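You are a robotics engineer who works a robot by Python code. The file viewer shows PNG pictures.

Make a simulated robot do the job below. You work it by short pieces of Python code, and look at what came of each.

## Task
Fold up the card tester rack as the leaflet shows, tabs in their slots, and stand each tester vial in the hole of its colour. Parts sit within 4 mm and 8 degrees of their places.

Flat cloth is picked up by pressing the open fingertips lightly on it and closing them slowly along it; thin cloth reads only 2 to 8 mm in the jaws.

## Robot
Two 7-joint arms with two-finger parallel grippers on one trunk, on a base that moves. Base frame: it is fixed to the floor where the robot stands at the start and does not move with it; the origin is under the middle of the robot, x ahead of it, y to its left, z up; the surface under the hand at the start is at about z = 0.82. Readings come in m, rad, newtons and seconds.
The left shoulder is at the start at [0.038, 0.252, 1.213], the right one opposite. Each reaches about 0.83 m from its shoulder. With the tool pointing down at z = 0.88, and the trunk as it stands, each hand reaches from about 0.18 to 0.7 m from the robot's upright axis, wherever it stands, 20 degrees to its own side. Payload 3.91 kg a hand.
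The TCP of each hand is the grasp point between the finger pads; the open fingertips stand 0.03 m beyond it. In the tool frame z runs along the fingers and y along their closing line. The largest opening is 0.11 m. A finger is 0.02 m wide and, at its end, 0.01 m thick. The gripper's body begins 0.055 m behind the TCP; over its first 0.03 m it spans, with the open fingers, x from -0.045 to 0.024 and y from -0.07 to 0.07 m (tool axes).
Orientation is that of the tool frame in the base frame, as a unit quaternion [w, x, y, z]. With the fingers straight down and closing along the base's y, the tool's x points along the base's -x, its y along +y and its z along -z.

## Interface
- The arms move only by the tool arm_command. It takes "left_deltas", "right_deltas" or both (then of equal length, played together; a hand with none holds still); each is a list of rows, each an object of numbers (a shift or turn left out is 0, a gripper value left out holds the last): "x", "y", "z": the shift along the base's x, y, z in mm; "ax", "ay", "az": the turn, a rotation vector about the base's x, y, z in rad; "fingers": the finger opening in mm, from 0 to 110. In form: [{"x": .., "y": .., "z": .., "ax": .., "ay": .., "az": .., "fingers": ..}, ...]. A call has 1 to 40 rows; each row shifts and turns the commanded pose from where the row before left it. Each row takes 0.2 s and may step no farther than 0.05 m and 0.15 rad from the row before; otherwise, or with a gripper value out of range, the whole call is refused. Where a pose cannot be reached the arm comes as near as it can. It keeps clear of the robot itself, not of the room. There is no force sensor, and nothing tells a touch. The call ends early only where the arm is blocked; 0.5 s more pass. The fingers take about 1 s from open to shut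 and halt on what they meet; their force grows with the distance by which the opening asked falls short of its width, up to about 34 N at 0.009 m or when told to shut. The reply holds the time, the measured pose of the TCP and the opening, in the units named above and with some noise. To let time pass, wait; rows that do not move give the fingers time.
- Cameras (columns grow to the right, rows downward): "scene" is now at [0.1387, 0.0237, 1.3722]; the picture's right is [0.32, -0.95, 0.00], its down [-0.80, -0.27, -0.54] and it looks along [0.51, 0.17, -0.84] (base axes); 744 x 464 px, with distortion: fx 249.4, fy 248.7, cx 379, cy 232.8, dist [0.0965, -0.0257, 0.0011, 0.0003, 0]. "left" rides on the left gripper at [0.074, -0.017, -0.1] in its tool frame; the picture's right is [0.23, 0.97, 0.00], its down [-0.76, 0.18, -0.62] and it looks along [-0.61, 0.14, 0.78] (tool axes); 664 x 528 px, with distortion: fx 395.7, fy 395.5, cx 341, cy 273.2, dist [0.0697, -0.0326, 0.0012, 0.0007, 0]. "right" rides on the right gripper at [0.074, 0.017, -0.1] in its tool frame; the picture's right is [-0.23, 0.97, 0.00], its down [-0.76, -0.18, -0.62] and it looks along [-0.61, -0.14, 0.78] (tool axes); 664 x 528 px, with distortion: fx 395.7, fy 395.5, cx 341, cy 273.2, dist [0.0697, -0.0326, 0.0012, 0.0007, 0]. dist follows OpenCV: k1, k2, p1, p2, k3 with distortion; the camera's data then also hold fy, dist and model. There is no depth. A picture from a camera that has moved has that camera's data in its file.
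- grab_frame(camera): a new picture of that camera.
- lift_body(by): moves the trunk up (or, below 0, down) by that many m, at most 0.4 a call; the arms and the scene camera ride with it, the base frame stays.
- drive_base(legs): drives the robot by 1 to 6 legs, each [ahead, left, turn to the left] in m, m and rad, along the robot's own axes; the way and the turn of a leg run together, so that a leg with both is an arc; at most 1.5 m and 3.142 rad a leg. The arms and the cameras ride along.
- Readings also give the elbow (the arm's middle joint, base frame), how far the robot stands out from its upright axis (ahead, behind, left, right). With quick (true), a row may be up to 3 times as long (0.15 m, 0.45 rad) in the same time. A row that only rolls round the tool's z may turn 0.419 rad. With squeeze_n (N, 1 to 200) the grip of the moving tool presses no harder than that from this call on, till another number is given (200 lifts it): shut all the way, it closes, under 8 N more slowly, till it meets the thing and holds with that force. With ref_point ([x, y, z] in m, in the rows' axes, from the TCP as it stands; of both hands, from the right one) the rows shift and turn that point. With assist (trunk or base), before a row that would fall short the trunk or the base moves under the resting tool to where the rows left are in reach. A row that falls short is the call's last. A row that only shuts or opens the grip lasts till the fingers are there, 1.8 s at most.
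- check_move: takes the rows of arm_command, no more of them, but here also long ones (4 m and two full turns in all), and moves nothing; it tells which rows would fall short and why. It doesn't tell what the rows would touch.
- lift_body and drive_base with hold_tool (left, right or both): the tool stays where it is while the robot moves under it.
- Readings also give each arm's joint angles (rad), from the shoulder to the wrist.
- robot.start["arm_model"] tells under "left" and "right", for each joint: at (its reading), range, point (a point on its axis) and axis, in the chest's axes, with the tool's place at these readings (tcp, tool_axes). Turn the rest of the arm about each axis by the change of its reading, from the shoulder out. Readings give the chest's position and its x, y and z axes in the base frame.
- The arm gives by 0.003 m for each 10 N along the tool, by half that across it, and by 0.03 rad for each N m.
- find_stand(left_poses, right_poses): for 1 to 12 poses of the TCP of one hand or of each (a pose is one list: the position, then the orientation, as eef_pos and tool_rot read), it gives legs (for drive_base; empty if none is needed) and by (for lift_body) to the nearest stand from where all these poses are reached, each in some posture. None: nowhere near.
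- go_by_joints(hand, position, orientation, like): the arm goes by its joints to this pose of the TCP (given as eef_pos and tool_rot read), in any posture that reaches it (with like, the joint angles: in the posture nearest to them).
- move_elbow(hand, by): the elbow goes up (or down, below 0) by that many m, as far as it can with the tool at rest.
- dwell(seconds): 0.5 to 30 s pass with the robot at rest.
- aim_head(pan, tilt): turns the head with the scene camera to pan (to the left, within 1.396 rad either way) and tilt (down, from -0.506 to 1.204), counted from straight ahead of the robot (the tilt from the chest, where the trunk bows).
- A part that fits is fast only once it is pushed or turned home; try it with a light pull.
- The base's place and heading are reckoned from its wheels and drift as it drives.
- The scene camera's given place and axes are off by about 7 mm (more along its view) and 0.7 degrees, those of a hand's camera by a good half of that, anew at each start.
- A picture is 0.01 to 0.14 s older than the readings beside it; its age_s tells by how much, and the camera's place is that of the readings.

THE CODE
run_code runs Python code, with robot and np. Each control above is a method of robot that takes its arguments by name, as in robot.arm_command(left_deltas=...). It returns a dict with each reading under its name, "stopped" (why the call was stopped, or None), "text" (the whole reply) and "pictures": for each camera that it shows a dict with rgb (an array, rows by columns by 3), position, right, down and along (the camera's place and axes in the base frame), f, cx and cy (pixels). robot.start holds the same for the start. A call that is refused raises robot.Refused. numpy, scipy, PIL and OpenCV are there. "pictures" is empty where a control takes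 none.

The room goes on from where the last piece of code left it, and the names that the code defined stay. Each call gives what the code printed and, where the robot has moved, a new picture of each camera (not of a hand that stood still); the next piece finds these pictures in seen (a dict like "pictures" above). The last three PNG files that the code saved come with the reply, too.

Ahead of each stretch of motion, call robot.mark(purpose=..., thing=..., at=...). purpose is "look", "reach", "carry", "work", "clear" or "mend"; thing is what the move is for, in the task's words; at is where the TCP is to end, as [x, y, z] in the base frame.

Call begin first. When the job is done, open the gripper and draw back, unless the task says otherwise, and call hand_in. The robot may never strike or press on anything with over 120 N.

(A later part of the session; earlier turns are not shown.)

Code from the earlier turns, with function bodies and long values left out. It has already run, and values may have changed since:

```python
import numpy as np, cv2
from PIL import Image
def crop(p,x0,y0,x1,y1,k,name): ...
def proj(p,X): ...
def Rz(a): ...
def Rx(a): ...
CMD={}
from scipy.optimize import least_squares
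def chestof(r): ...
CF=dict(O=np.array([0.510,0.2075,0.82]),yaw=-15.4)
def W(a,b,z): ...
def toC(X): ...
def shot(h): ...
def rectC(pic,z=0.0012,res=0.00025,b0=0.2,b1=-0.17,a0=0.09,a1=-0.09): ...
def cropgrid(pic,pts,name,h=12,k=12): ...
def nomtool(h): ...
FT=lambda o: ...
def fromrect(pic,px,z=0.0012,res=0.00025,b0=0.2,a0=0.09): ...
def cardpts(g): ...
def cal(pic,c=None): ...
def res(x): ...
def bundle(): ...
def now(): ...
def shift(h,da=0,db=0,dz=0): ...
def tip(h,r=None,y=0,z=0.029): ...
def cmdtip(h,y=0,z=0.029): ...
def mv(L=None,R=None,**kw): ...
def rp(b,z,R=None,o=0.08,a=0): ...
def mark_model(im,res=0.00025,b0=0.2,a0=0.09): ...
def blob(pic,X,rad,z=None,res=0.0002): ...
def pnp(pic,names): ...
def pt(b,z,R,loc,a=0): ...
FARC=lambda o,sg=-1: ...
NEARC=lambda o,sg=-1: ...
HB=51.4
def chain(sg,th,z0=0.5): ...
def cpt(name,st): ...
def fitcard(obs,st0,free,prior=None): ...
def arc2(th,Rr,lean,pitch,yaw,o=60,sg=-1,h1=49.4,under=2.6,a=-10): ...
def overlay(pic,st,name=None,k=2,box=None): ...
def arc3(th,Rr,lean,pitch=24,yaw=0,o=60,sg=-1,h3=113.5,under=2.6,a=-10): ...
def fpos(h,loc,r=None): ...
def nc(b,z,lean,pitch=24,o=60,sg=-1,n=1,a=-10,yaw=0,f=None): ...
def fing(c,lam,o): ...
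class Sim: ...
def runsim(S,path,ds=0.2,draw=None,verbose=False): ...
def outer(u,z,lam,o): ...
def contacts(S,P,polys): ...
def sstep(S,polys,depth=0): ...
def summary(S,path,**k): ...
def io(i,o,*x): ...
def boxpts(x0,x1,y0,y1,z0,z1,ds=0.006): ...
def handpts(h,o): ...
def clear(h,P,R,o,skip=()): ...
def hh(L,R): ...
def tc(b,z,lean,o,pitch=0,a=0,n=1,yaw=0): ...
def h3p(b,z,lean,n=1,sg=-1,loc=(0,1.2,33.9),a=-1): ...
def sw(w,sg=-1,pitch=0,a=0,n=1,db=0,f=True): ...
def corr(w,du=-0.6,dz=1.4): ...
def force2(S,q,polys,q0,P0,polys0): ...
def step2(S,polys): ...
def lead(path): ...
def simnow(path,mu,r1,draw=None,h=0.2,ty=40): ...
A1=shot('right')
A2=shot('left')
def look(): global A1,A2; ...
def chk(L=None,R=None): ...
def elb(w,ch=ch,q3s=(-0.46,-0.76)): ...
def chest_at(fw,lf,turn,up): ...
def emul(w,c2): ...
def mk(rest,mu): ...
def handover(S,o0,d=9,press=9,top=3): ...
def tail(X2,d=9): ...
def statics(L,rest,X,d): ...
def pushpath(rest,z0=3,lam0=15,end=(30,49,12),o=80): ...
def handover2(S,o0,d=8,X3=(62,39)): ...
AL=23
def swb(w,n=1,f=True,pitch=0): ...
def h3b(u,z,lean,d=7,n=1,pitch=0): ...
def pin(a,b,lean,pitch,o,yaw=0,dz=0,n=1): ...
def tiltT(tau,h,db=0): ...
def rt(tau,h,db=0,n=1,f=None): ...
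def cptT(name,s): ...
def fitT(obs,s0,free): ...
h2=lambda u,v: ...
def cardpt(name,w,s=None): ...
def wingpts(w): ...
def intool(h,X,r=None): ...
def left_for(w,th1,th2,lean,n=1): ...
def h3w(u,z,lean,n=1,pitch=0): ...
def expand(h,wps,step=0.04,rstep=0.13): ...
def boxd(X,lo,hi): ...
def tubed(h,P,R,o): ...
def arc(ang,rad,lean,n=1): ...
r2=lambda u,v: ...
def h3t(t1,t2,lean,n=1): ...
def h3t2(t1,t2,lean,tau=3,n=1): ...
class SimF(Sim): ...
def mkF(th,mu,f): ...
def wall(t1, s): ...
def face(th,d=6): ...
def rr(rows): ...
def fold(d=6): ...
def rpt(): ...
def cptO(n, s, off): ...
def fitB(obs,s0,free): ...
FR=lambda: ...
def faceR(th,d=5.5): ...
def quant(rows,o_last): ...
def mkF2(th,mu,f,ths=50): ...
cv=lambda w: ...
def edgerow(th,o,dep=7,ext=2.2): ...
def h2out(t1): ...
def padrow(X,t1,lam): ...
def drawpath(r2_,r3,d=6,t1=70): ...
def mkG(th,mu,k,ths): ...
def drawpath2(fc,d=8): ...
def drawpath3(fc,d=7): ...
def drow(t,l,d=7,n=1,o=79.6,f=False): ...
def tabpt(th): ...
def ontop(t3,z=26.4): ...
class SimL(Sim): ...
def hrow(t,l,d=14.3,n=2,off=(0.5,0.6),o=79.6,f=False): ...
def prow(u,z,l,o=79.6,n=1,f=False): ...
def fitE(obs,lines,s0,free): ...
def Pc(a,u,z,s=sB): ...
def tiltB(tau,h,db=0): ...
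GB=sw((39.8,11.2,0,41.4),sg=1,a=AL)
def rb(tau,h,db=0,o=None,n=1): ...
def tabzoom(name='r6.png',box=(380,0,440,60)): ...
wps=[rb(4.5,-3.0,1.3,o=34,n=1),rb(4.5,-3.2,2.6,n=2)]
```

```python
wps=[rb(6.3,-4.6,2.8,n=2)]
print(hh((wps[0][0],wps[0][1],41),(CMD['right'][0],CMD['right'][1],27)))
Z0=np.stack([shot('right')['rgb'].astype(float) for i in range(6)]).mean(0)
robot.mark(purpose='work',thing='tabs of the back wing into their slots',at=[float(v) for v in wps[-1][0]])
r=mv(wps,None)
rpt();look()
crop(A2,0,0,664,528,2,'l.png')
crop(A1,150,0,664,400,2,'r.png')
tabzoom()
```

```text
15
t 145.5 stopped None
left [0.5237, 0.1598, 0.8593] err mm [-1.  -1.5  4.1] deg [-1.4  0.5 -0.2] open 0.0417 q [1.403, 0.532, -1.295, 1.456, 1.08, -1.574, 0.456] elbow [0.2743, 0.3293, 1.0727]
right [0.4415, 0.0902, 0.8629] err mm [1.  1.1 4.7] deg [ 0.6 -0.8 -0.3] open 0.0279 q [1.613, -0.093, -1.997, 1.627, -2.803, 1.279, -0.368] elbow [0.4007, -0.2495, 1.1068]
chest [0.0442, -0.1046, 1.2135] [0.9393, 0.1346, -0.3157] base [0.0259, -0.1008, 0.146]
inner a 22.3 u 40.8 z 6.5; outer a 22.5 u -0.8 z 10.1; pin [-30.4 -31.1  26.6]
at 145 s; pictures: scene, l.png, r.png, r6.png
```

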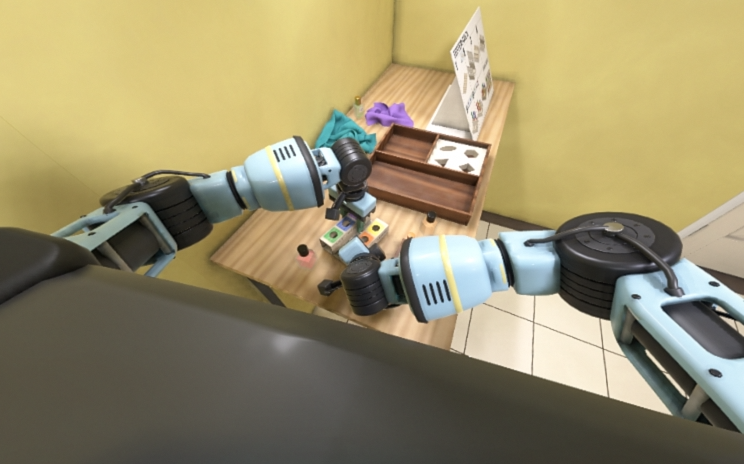

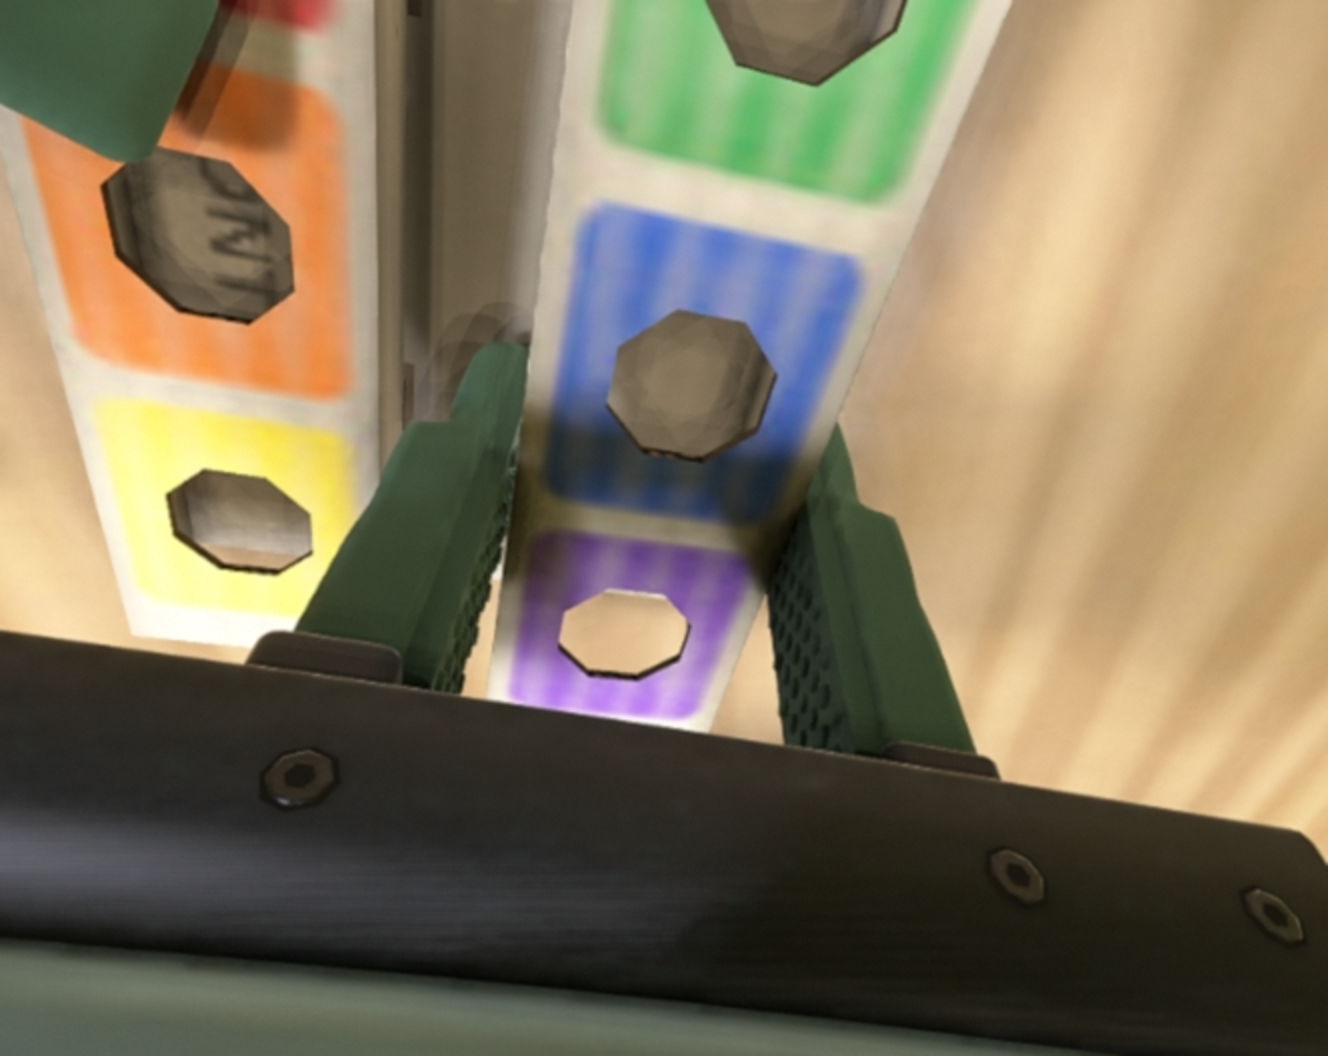

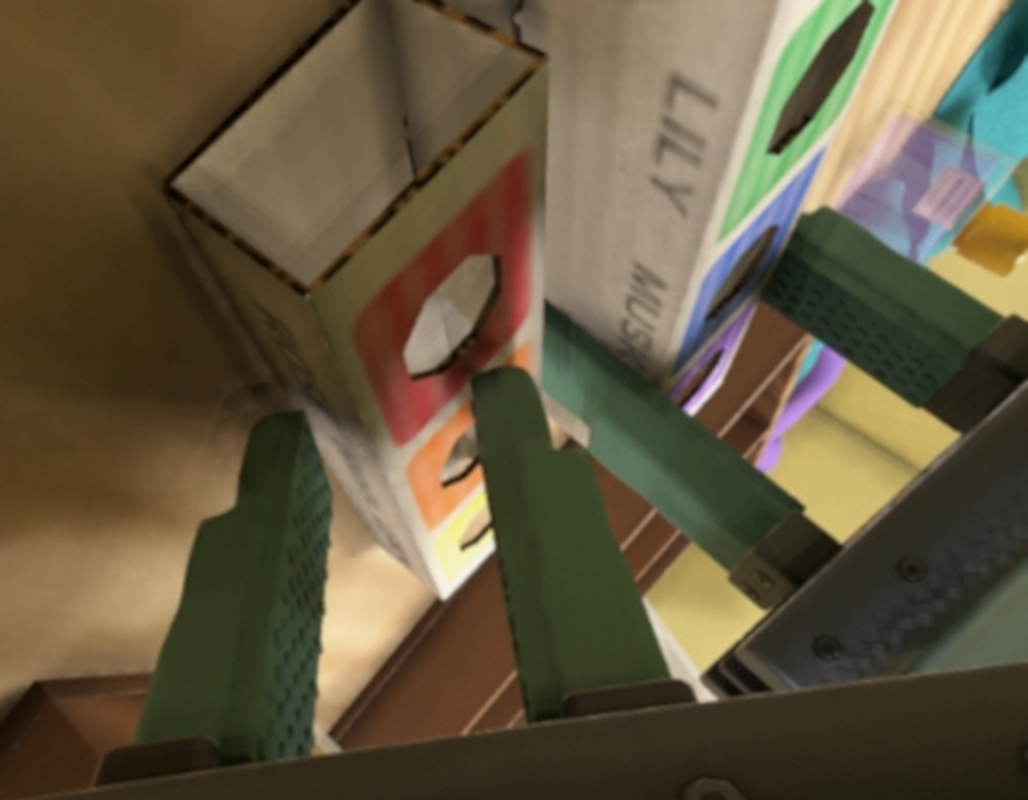

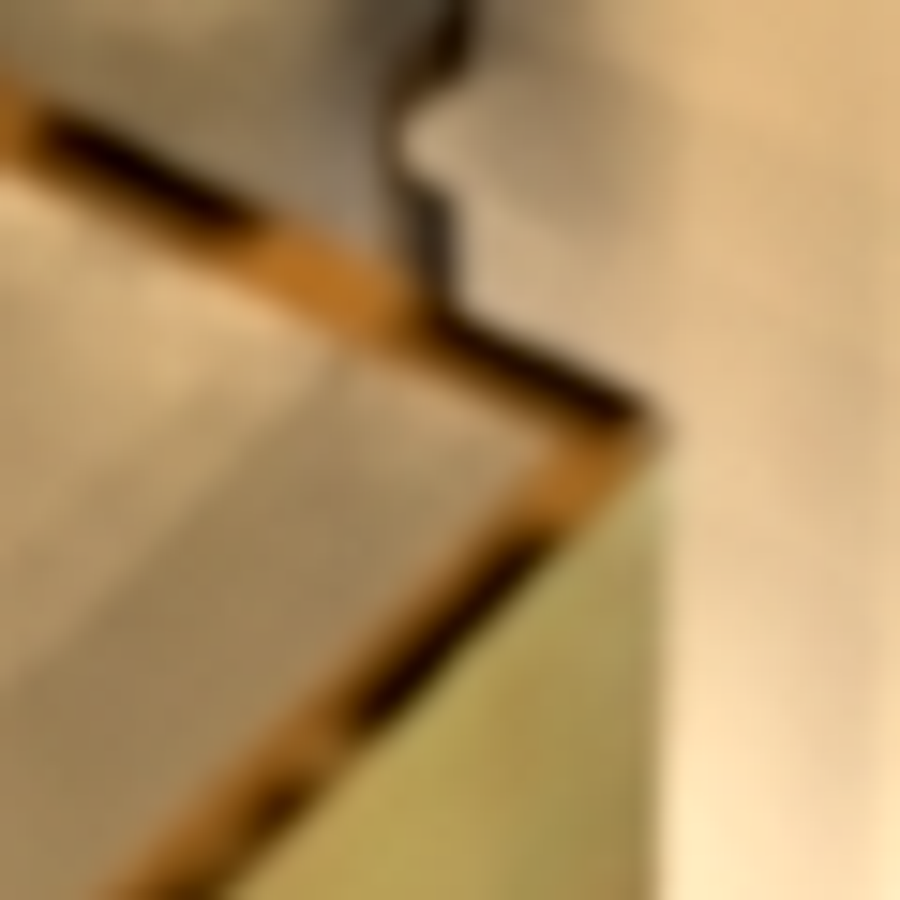

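```python
c=cal(A1)
sE=np.array([-0.5,1.5,0.5,90,90,90,71.1,102.8,28.6,0,-0.9])
r6=lambda u,v:np.array([(u+.5)/6-.5+380,(v+.5)/6-.5])
def solve(uv,f,x0):
    o=least_squares(lambda v:proj(c,f(v))[0]-uv,x0,diff_step=1e-3);return o.x.round(2)
for nm,uv in (('corner',r6(300,205)),('root near',r6(285,615)),('tip near',r6(247,660)),('mark start',r6(278,678)),('mark end',r6(272,912)),('tip far',r6(245,925)),('root far',r6(272,942))):
    print(nm,solve(uv,lambda v:cptO((1,3,v[0],v[1]),sE,1.7),[-50,0.5]))
# front tube near corners in the same picture
for nm,uv,z in (('F inner top corner',r6(262,172),26.0),):
    print(nm,solve(uv,lambda v:Pc(v[0],v[1],z,sE),[-70,60]))
for nm,uv in (('slot near-left',r6(155,35)),('slot left',r6(155,100)),('slot right',r6(200,100))):
    print(nm,solve(uv,lambda v:Pc(v[0],v[1],0.3,sE),[-50,40]))
z15=lambda u,v:np.array([(u+.5)/15-.5+380,(v+.5)/15-.5])
for a in (-54,-53,-52,-51):
    print(a,'root now',solve(z15(470,65),lambda v:Pc(a,v[0],v[1],sE),[40,1]),'root before',solve(z15(437,150),lambda v:Pc(a,v[0],v[1],sE),[40,1]))
st=np.stack([shot('left')['rgb'].astype(float) for i in range(6)]).mean(0)
im=st[150:230,180:260];im=np.clip((im-20)*1.7,0,255).astype(np.uint8)
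Image.fromarray(im).resize((880,880),Image.BICUBIC).save('l.png')
```

```text
corner [-75.04   0.65]
root near [-52.83   0.85]
tip near [-51.04   2.79]
mark start [-48.62   1.14]
mark end [-28.92   1.23]
tip far [-28.95   2.89]
root far [-25.88   1.19]
F inner top corner [-73.66  62.9 ]
slot near-left [-52.12  41.64]
slot left [-48.57  41.82]
slot right [-45.91  38.38]
-54 root now [41.96  2.86] root before [43.9   3.73]
-53 root now [41.09  2.06] root before [43.06  2.93]
-52 root now [40.23  1.25] root before [42.21  2.13]
-51 root now [39.36  0.45] root before [41.36  1.34]
at 145 s; pictures: l.png
```

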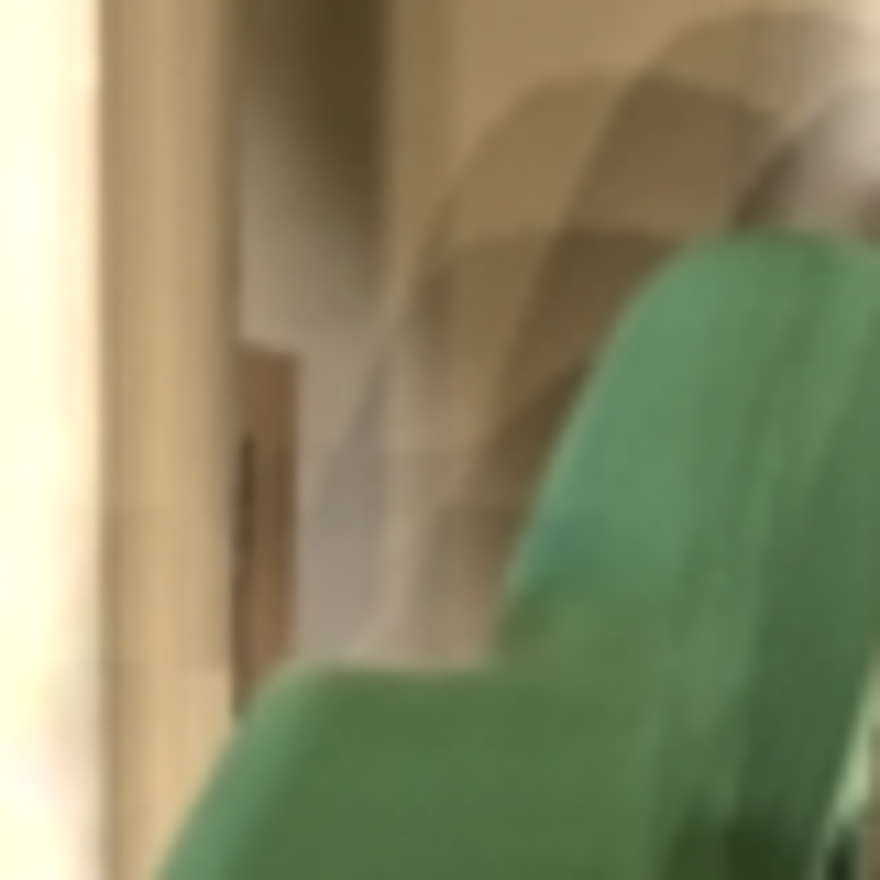

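```python
wps=[rb(5.3,-2.5,2.4,o=39.5,n=1),rb(5,-1,2.0,n=2),rb(0,0.3,1.8,n=3)]
robot.mark(purpose='work',thing='light pull on the tabs of the back wing',at=[float(v) for v in wps[-1][0]])
r=mv(wps,None)
rpt();look()
crop(A2,0,0,664,528,2,'l.png')
crop(A1,150,0,664,400,2,'r.png')
tabzoom()
```

```text
t 146.9 stopped None
left [0.5257, 0.1628, 0.8609] err mm [ 0.1 -1.8 -1.7] deg [ 0.2  0.1 -0.2] open 0.0414 q [1.391, 0.548, -1.255, 1.433, 1.145, -1.553, 0.405] elbow [0.2739, 0.3321, 1.0687]
right [0.4417, 0.0903, 0.863] err mm [1.2 1.2 4.8] deg [ 0.5 -0.6 -0.3] open 0.0278 q [1.614, -0.093, -1.997, 1.628, -2.803, 1.279, -0.368] elbow [0.4007, -0.2495, 1.1068]
chest [0.0451, -0.1049, 1.2146] [0.9389, 0.1345, -0.3167] base [0.0259, -0.1008, 0.144]
inner a 23.4 u 39.6 z 9.7; outer a 23.6 u -1.8 z 9.9; pin [-30.3 -31.   26.6]
at 147 s; pictures: scene, left, l.png, r.png, r6.png
```

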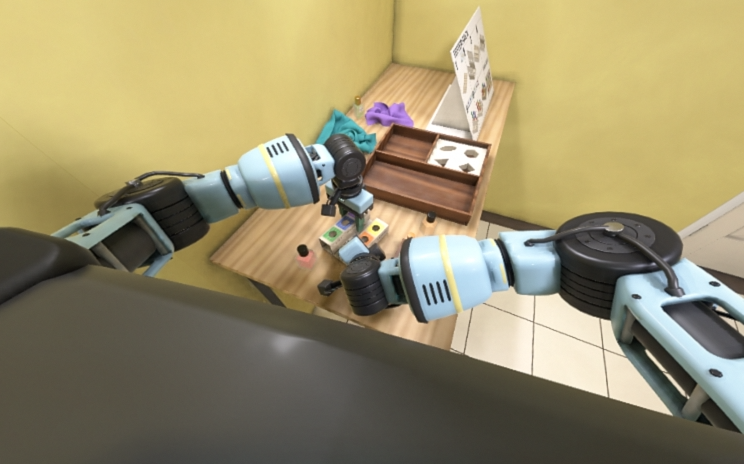

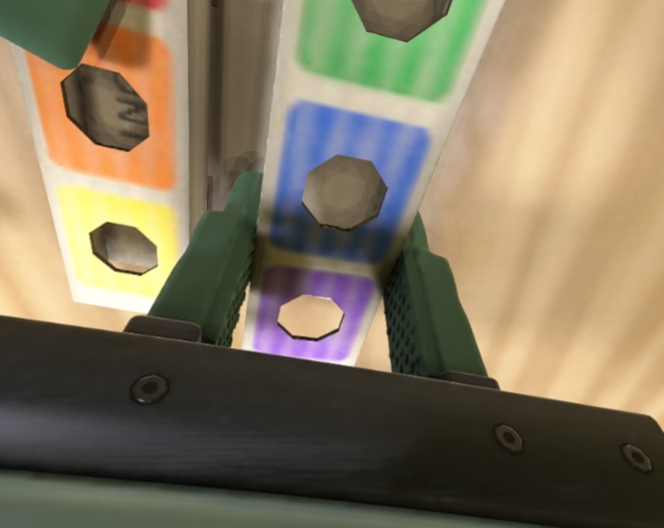

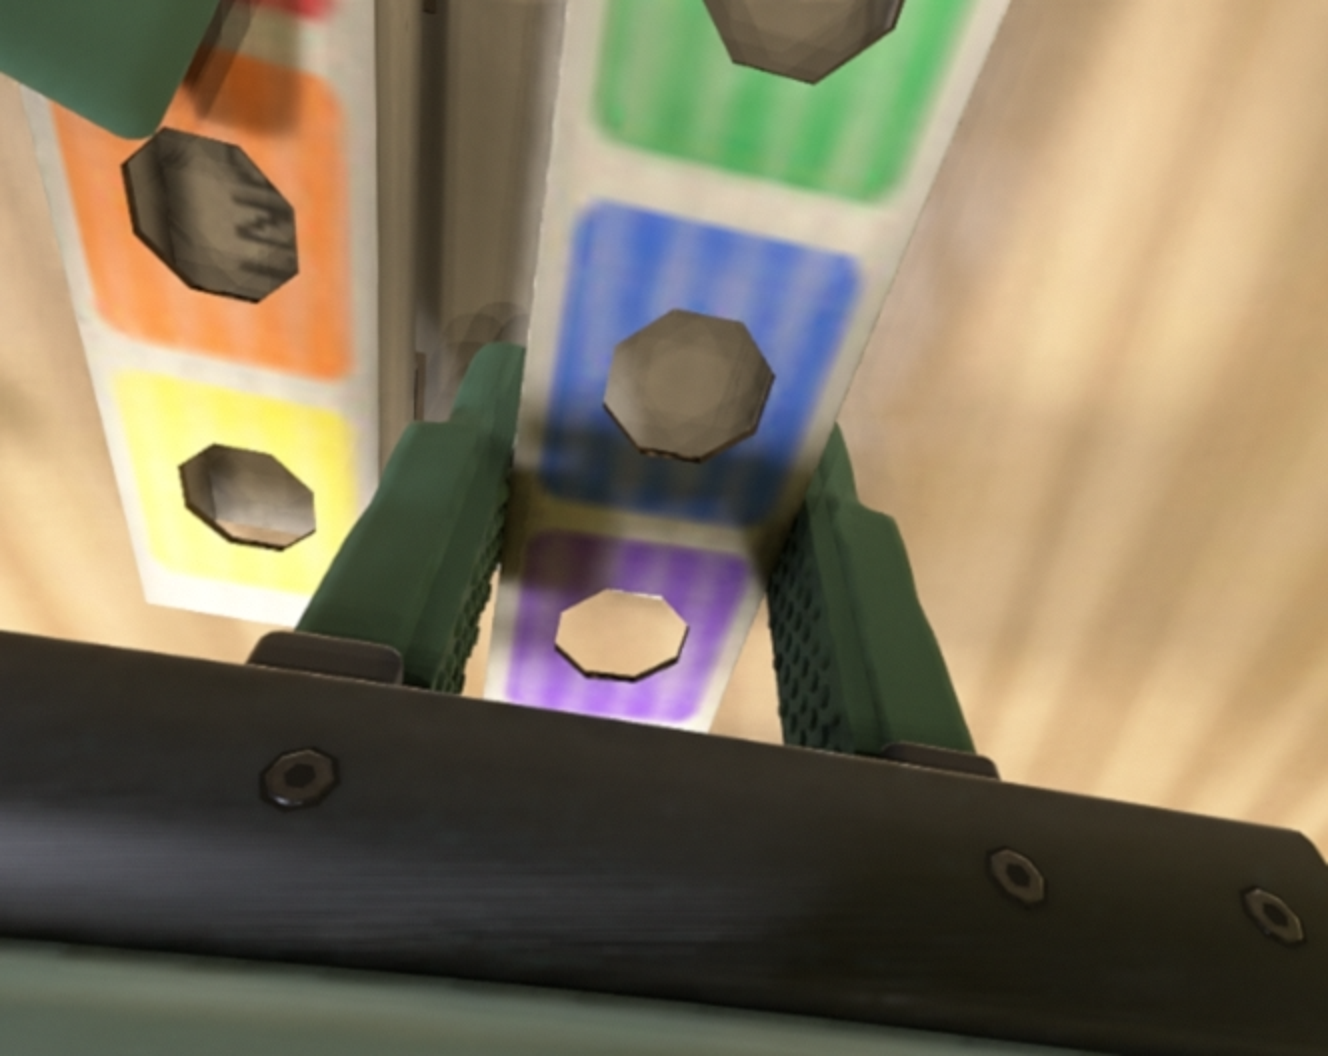

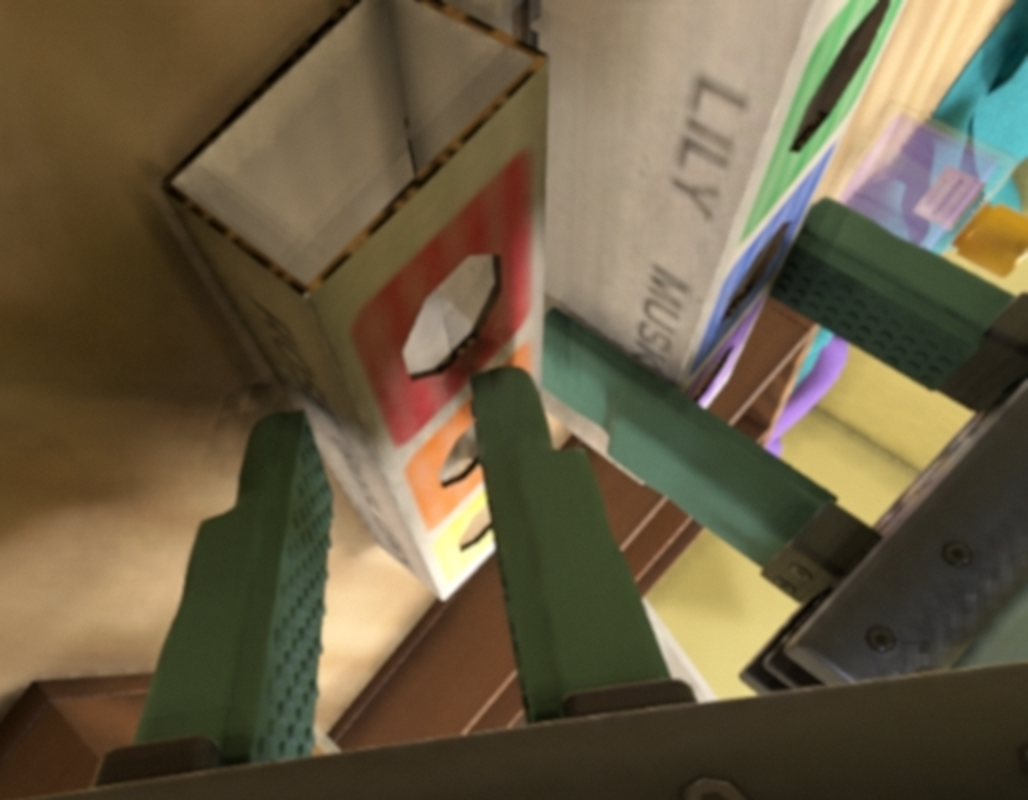

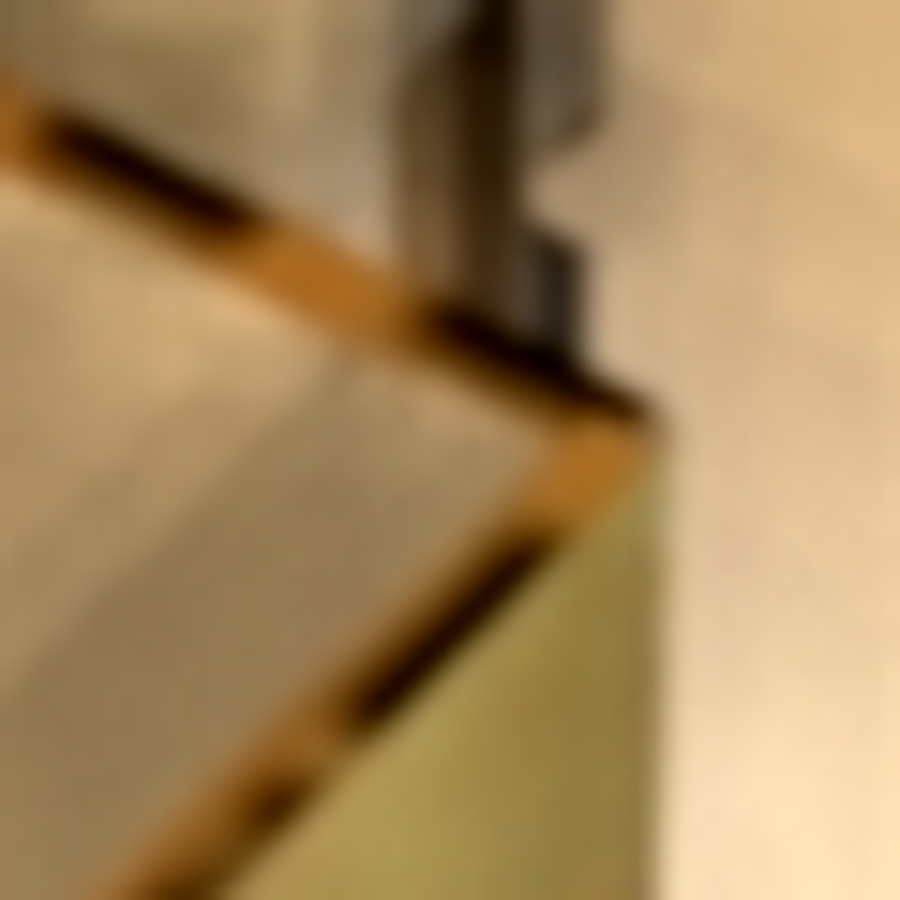

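```python
wps=[rb(-4,-0.8,0.6,o=34,n=1),rb(-10,-1.0,0.5,n=2),rb(-10,-1.0,0.5,n=1),rb(-4,-1.2,0.5,n=2),rb(0,-2.5,0.5,n=2),rb(2.5,-8,0.8,n=3)]
print([clear('left',w[0],w[1],41) for w in wps])
robot.mark(purpose='work',thing='tabs of the back wing into their slots',at=[float(v) for v in wps[-1][0]])
r=mv(wps,None)
rpt();look()
crop(A2,0,0,664,528,2,'l.png')
crop(A1,150,0,664,400,2,'r.png')
tabzoom()
```

```text
['body-tray 42', 'body-tray 37', 'body-tray 37', 'body-tray 42', 'body-tray 45', 'body-tray 44']
t 149.4 stopped None
left [0.5255, 0.1624, 0.8607] err mm [0.6 0.5 7.3] deg [ 0.3  0.1 -0. ] open 0.0407 q [1.389, 0.534, -1.265, 1.438, 1.1, -1.567, 0.428] elbow [0.2698, 0.3291, 1.0695]
right [0.4414, 0.0902, 0.8629] err mm [0.9 1.1 4.7] deg [ 0.5 -0.8 -0.4] open 0.0279 q [1.613, -0.093, -1.997, 1.625, -2.805, 1.278, -0.367] elbow [0.403, -0.2472, 1.1044]
chest [0.0439, -0.1055, 1.2136] [0.9395, 0.1347, -0.3149] base [0.0259, -0.1008, 0.146]
inner a 23.4 u 38.4 z 8.7; outer a 23.4 u -2.2 z 10.6; pin [-30.4 -31.1  26.6]
at 149 s; pictures: scene, l.png, r.png, r6.png
```

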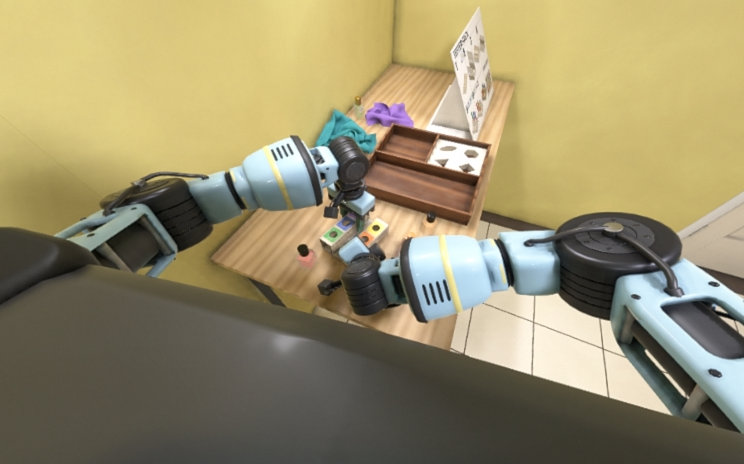

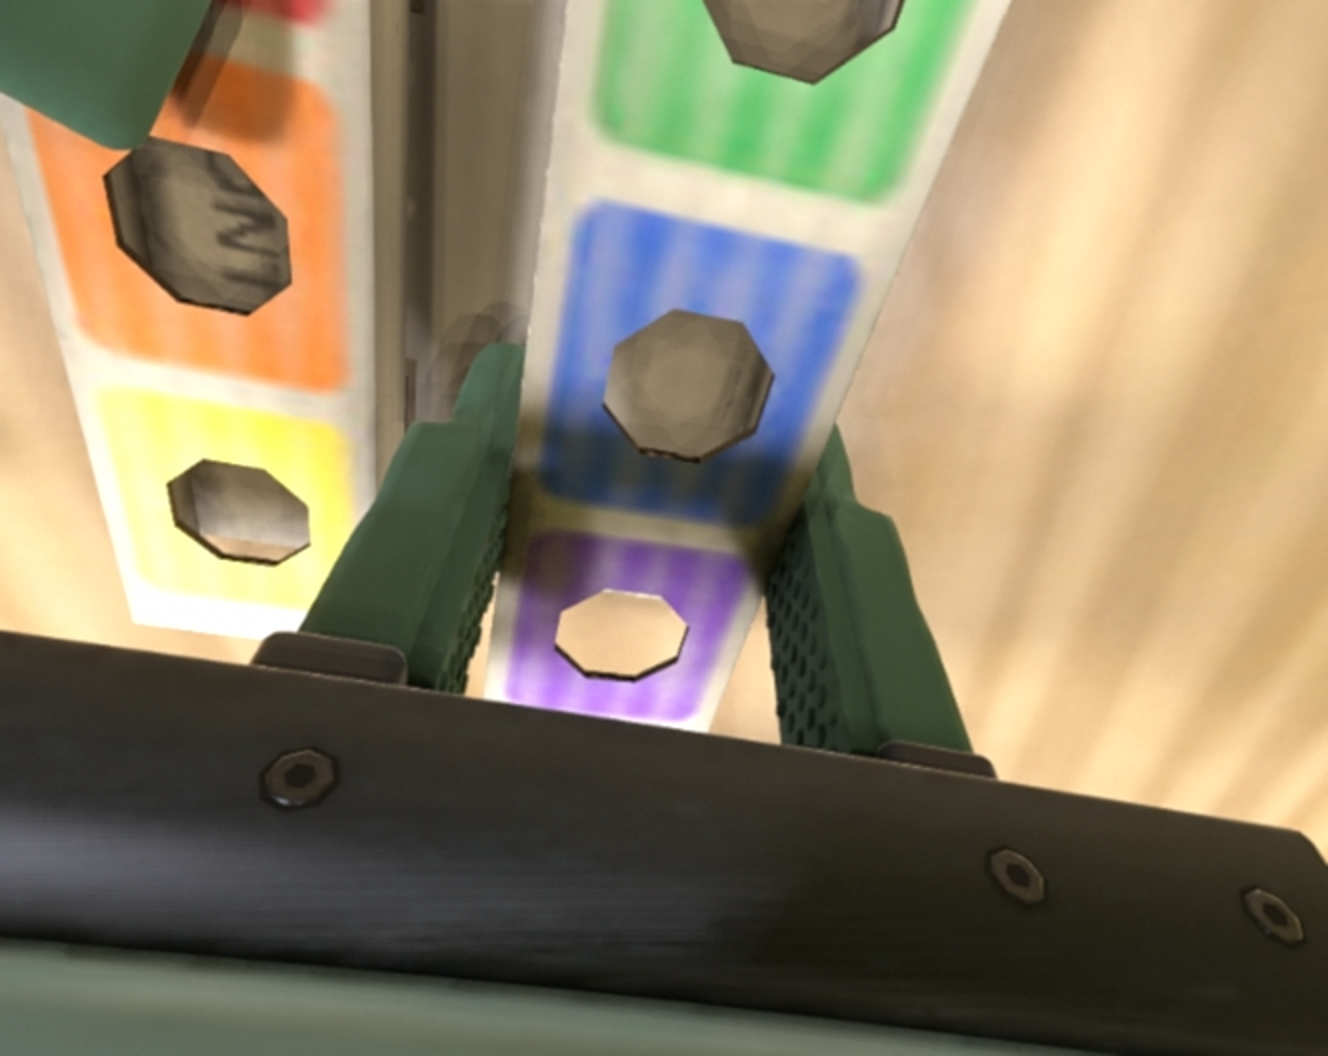

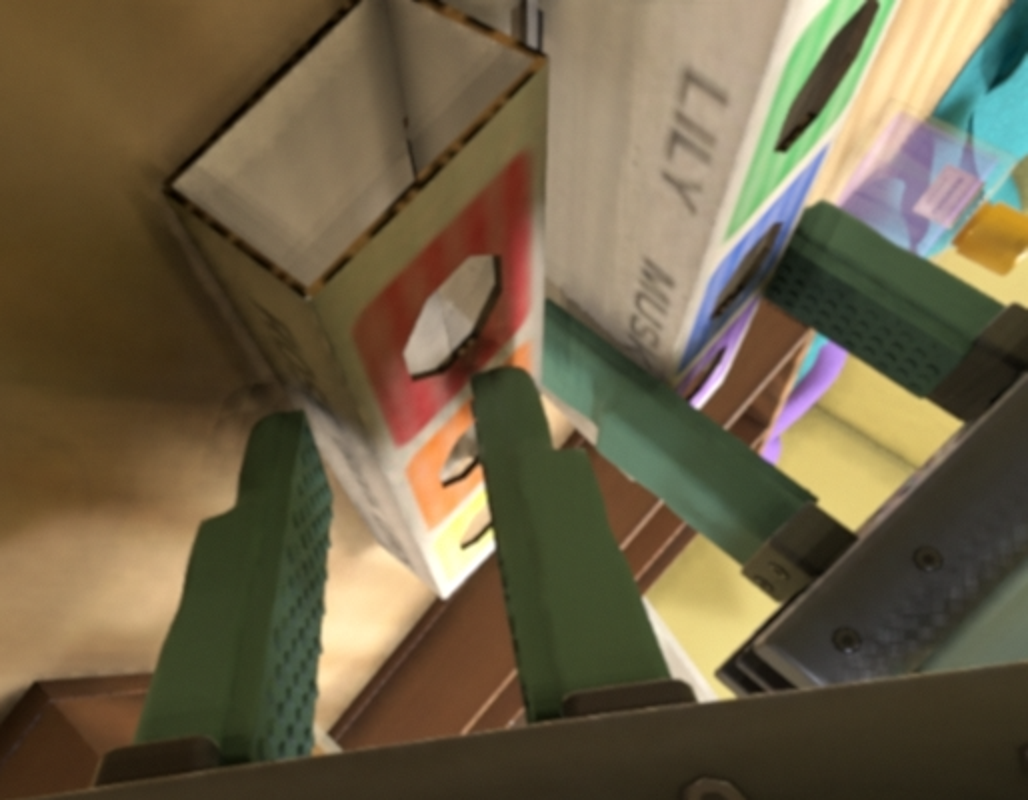

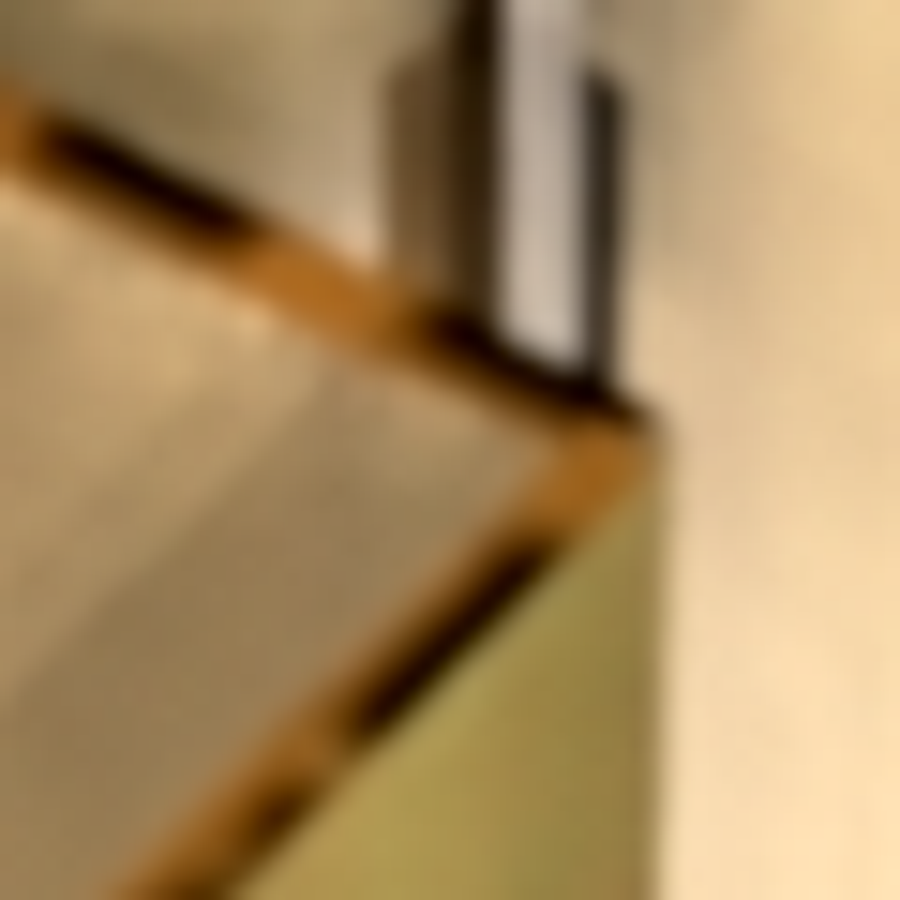

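```python
wps=[rb(1,-3,0.5,n=1),rb(-1,-0.8,0.5,o=40,n=1),rb(-1,-0.8,0.5,n=1)]
robot.mark(purpose='mend',thing='tabs of the back wing over their slots',at=[float(v) for v in wps[-1][0]])
r=mv(wps,None)
rpt();look()
crop(A1,150,0,664,400,2,'r.png')
tabzoom()
```

```text
t 150.5 stopped None
left [0.5267, 0.1631, 0.863] err mm [ 1.2 -1.   1.1] deg [ 0.2  0.2 -0.1] open 0.0419 q [1.379, 0.55, -1.236, 1.428, 1.15, -1.552, 0.391] elbow [0.271, 0.3343, 1.0684]
right [0.4415, 0.0902, 0.8629] err mm [1.  1.1 4.7] deg [ 0.5 -0.6 -0.3] open 0.0279 q [1.614, -0.093, -1.997, 1.63, -2.803, 1.279, -0.368] elbow [0.401, -0.2495, 1.103]
chest [0.0448, -0.1036, 1.2133] [0.9389, 0.1344, -0.3168] base [0.0259, -0.1009, 0.144]
inner a 24.3 u 39.9 z 12.2; outer a 24.4 u -2.0 z 11.6; pin [-30.4 -31.1  26.5]
at 150 s; pictures: scene, left, r.png, r6.png
```

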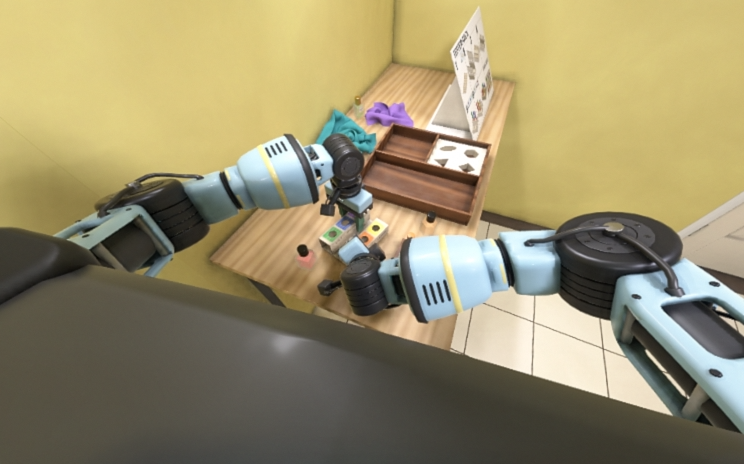

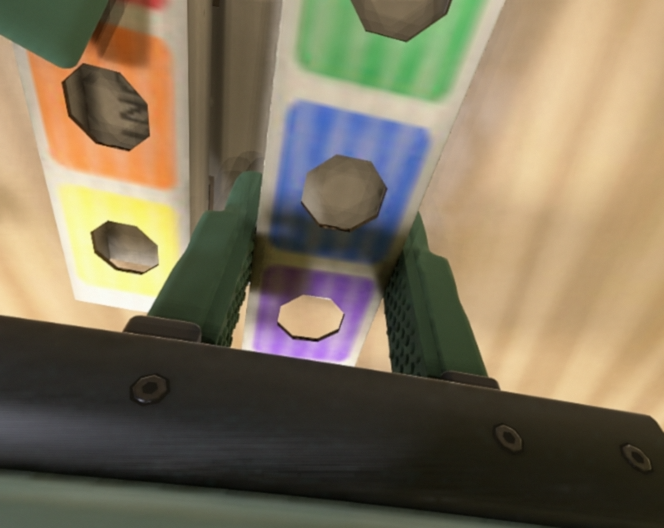

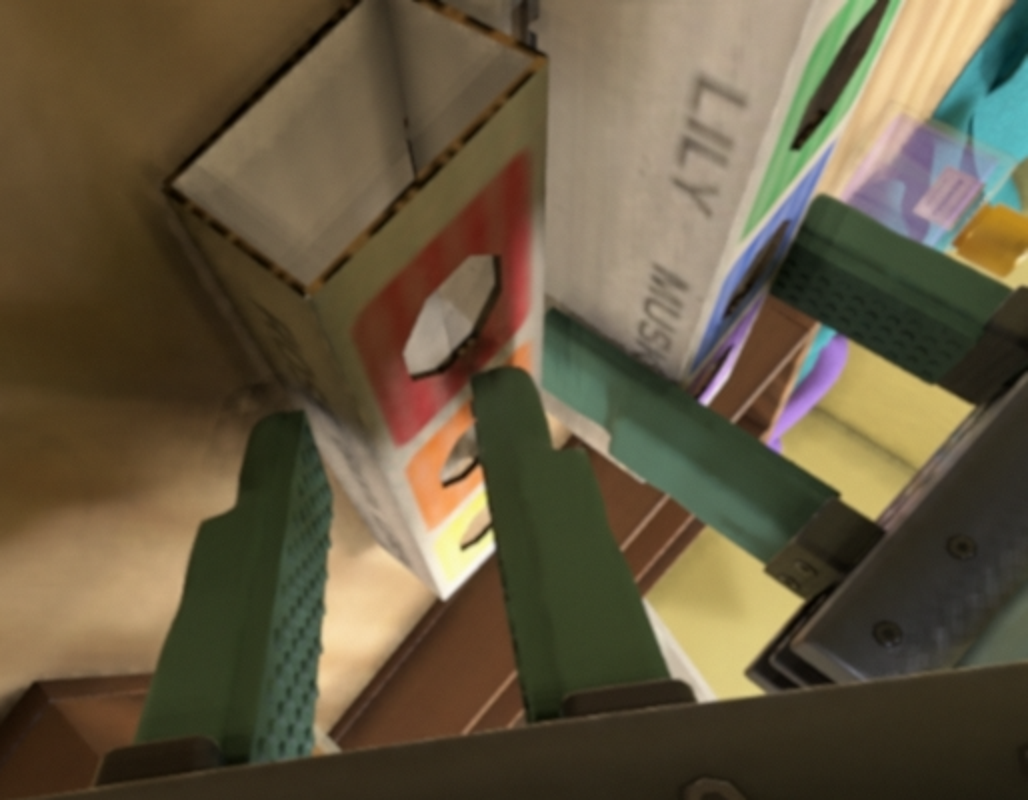

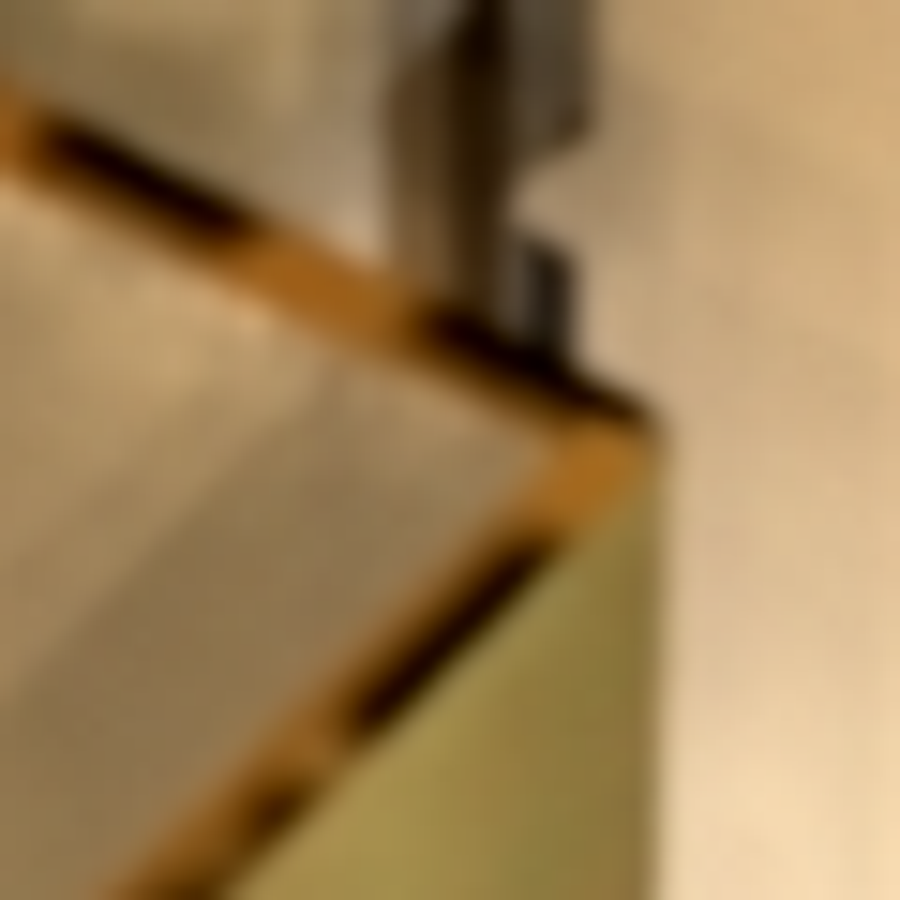

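```python
wps=[rb(1.5,-2,0.3,n=2),rb(2.3,-5.5,0.3,n=3)]
robot.mark(purpose='work',thing='tabs of the back wing into their slots',at=[float(v) for v in wps[-1][0]])
r=mv(wps,None)
rpt();look()
crop(A1,150,0,664,400,2,'r.png')
tabzoom()
```

```text
t 151.9 stopped None
left [0.5268, 0.1615, 0.8595] err mm [ 2.  -0.1  3.6] deg [0.2 0.2 0. ] open 0.0416 q [1.401, 0.541, -1.286, 1.436, 1.119, -1.553, 0.433] elbow [0.2753, 0.3323, 1.0726]
right [0.4416, 0.0903, 0.8629] err mm [1.1 1.2 4.7] deg [ 0.6 -0.6 -0.2] open 0.0279 q [1.614, -0.093, -1.997, 1.627, -2.803, 1.279, -0.368] elbow [0.4015, -0.2494, 1.1027]
chest [0.045, -0.1039, 1.2139] [0.9391, 0.1346, -0.3161] base [0.0259, -0.1008, 0.146]
inner a 24.9 u 39.6 z 7.6; outer a 24.9 u -2.0 z 9.3; pin [-30.4 -30.9  26.6]
at 152 s; pictures: scene, left, r.png, r6.png
```

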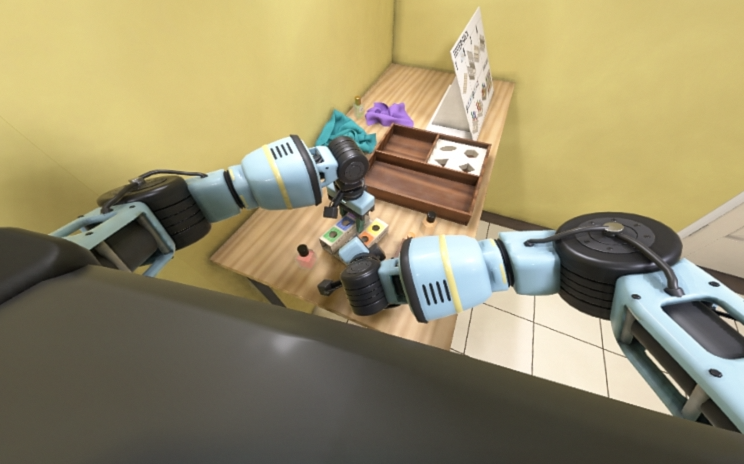

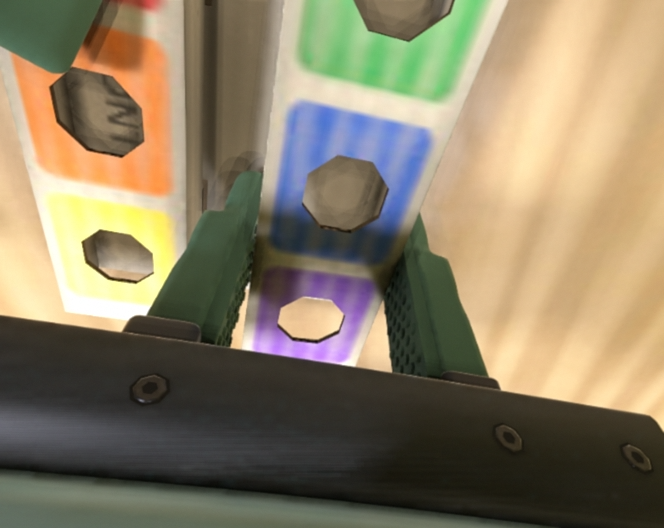

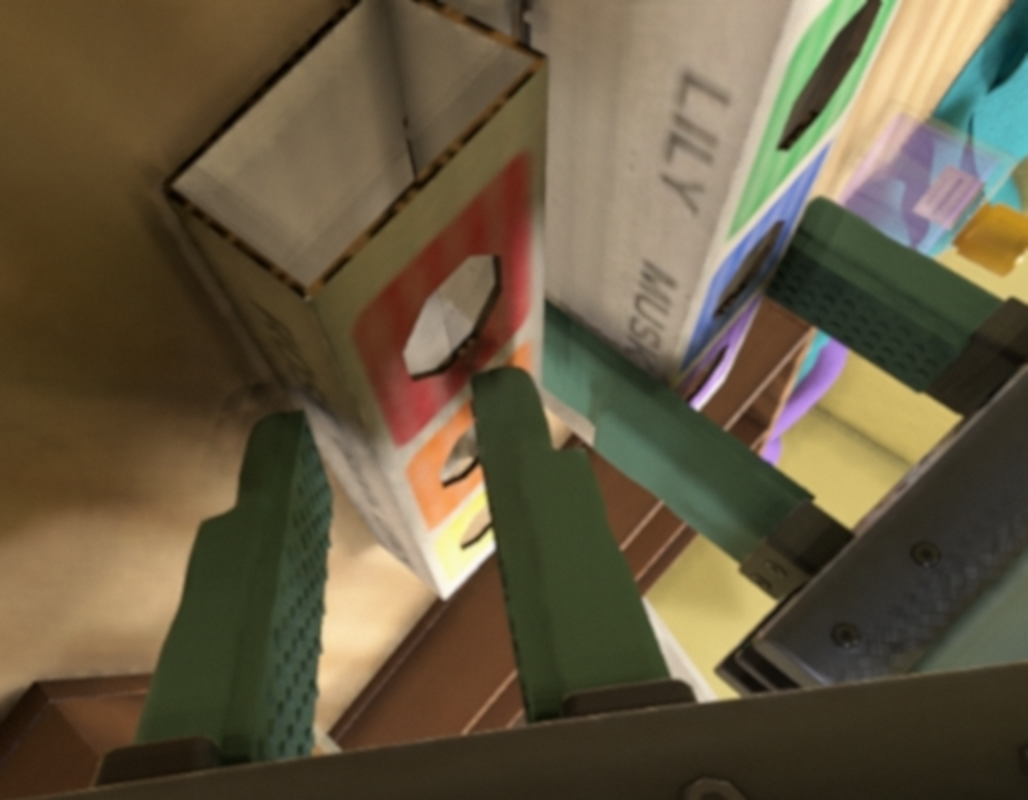

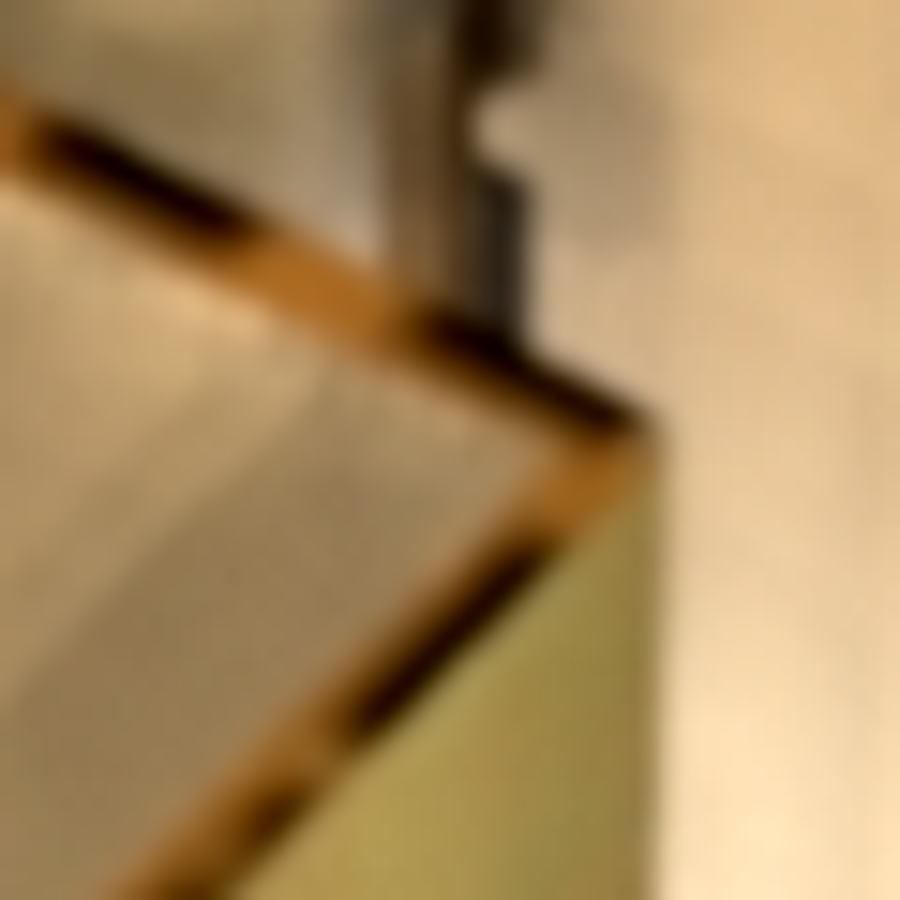

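```python
wps=[rb(1.5,-2.3,0.0,o=43.2,n=1),rb(1.0,-2.6,0.0,n=2),rb(0.7,-4.4,0.0,n=2)]
robot.mark(purpose='work',thing='tabs of the back wing into their slots',at=[float(v) for v in wps[-1][0]])
r=mv(wps,None)
rpt();look()
crop(A1,150,0,664,400,2,'r.png')
tabzoom()
```

```text
t 153.3 stopped None
left [0.5261, 0.1617, 0.8577] err mm [ 1.1 -0.7  0.1] deg [0.  0.2 0. ] open 0.043 q [1.395, 0.545, -1.274, 1.428, 1.141, -1.543, 0.414] elbow [0.2735, 0.333, 1.0712]
right [0.4416, 0.0903, 0.8629] err mm [1.1 1.2 4.7] deg [ 0.5 -0.6 -0.3] open 0.0279 q [1.614, -0.093, -1.997, 1.628, -2.803, 1.279, -0.368] elbow [0.402, -0.2469, 1.1063]
chest [0.0461, -0.1037, 1.2127] [0.9389, 0.1345, -0.3169] base [0.0259, -0.1008, 0.144]
inner a 24.1 u 41.2 z 6.3; outer a 24.1 u -1.8 z 6.8; pin [-30.4 -31.   26.5]
at 153 s; pictures: scene, r.png, r6.png
```

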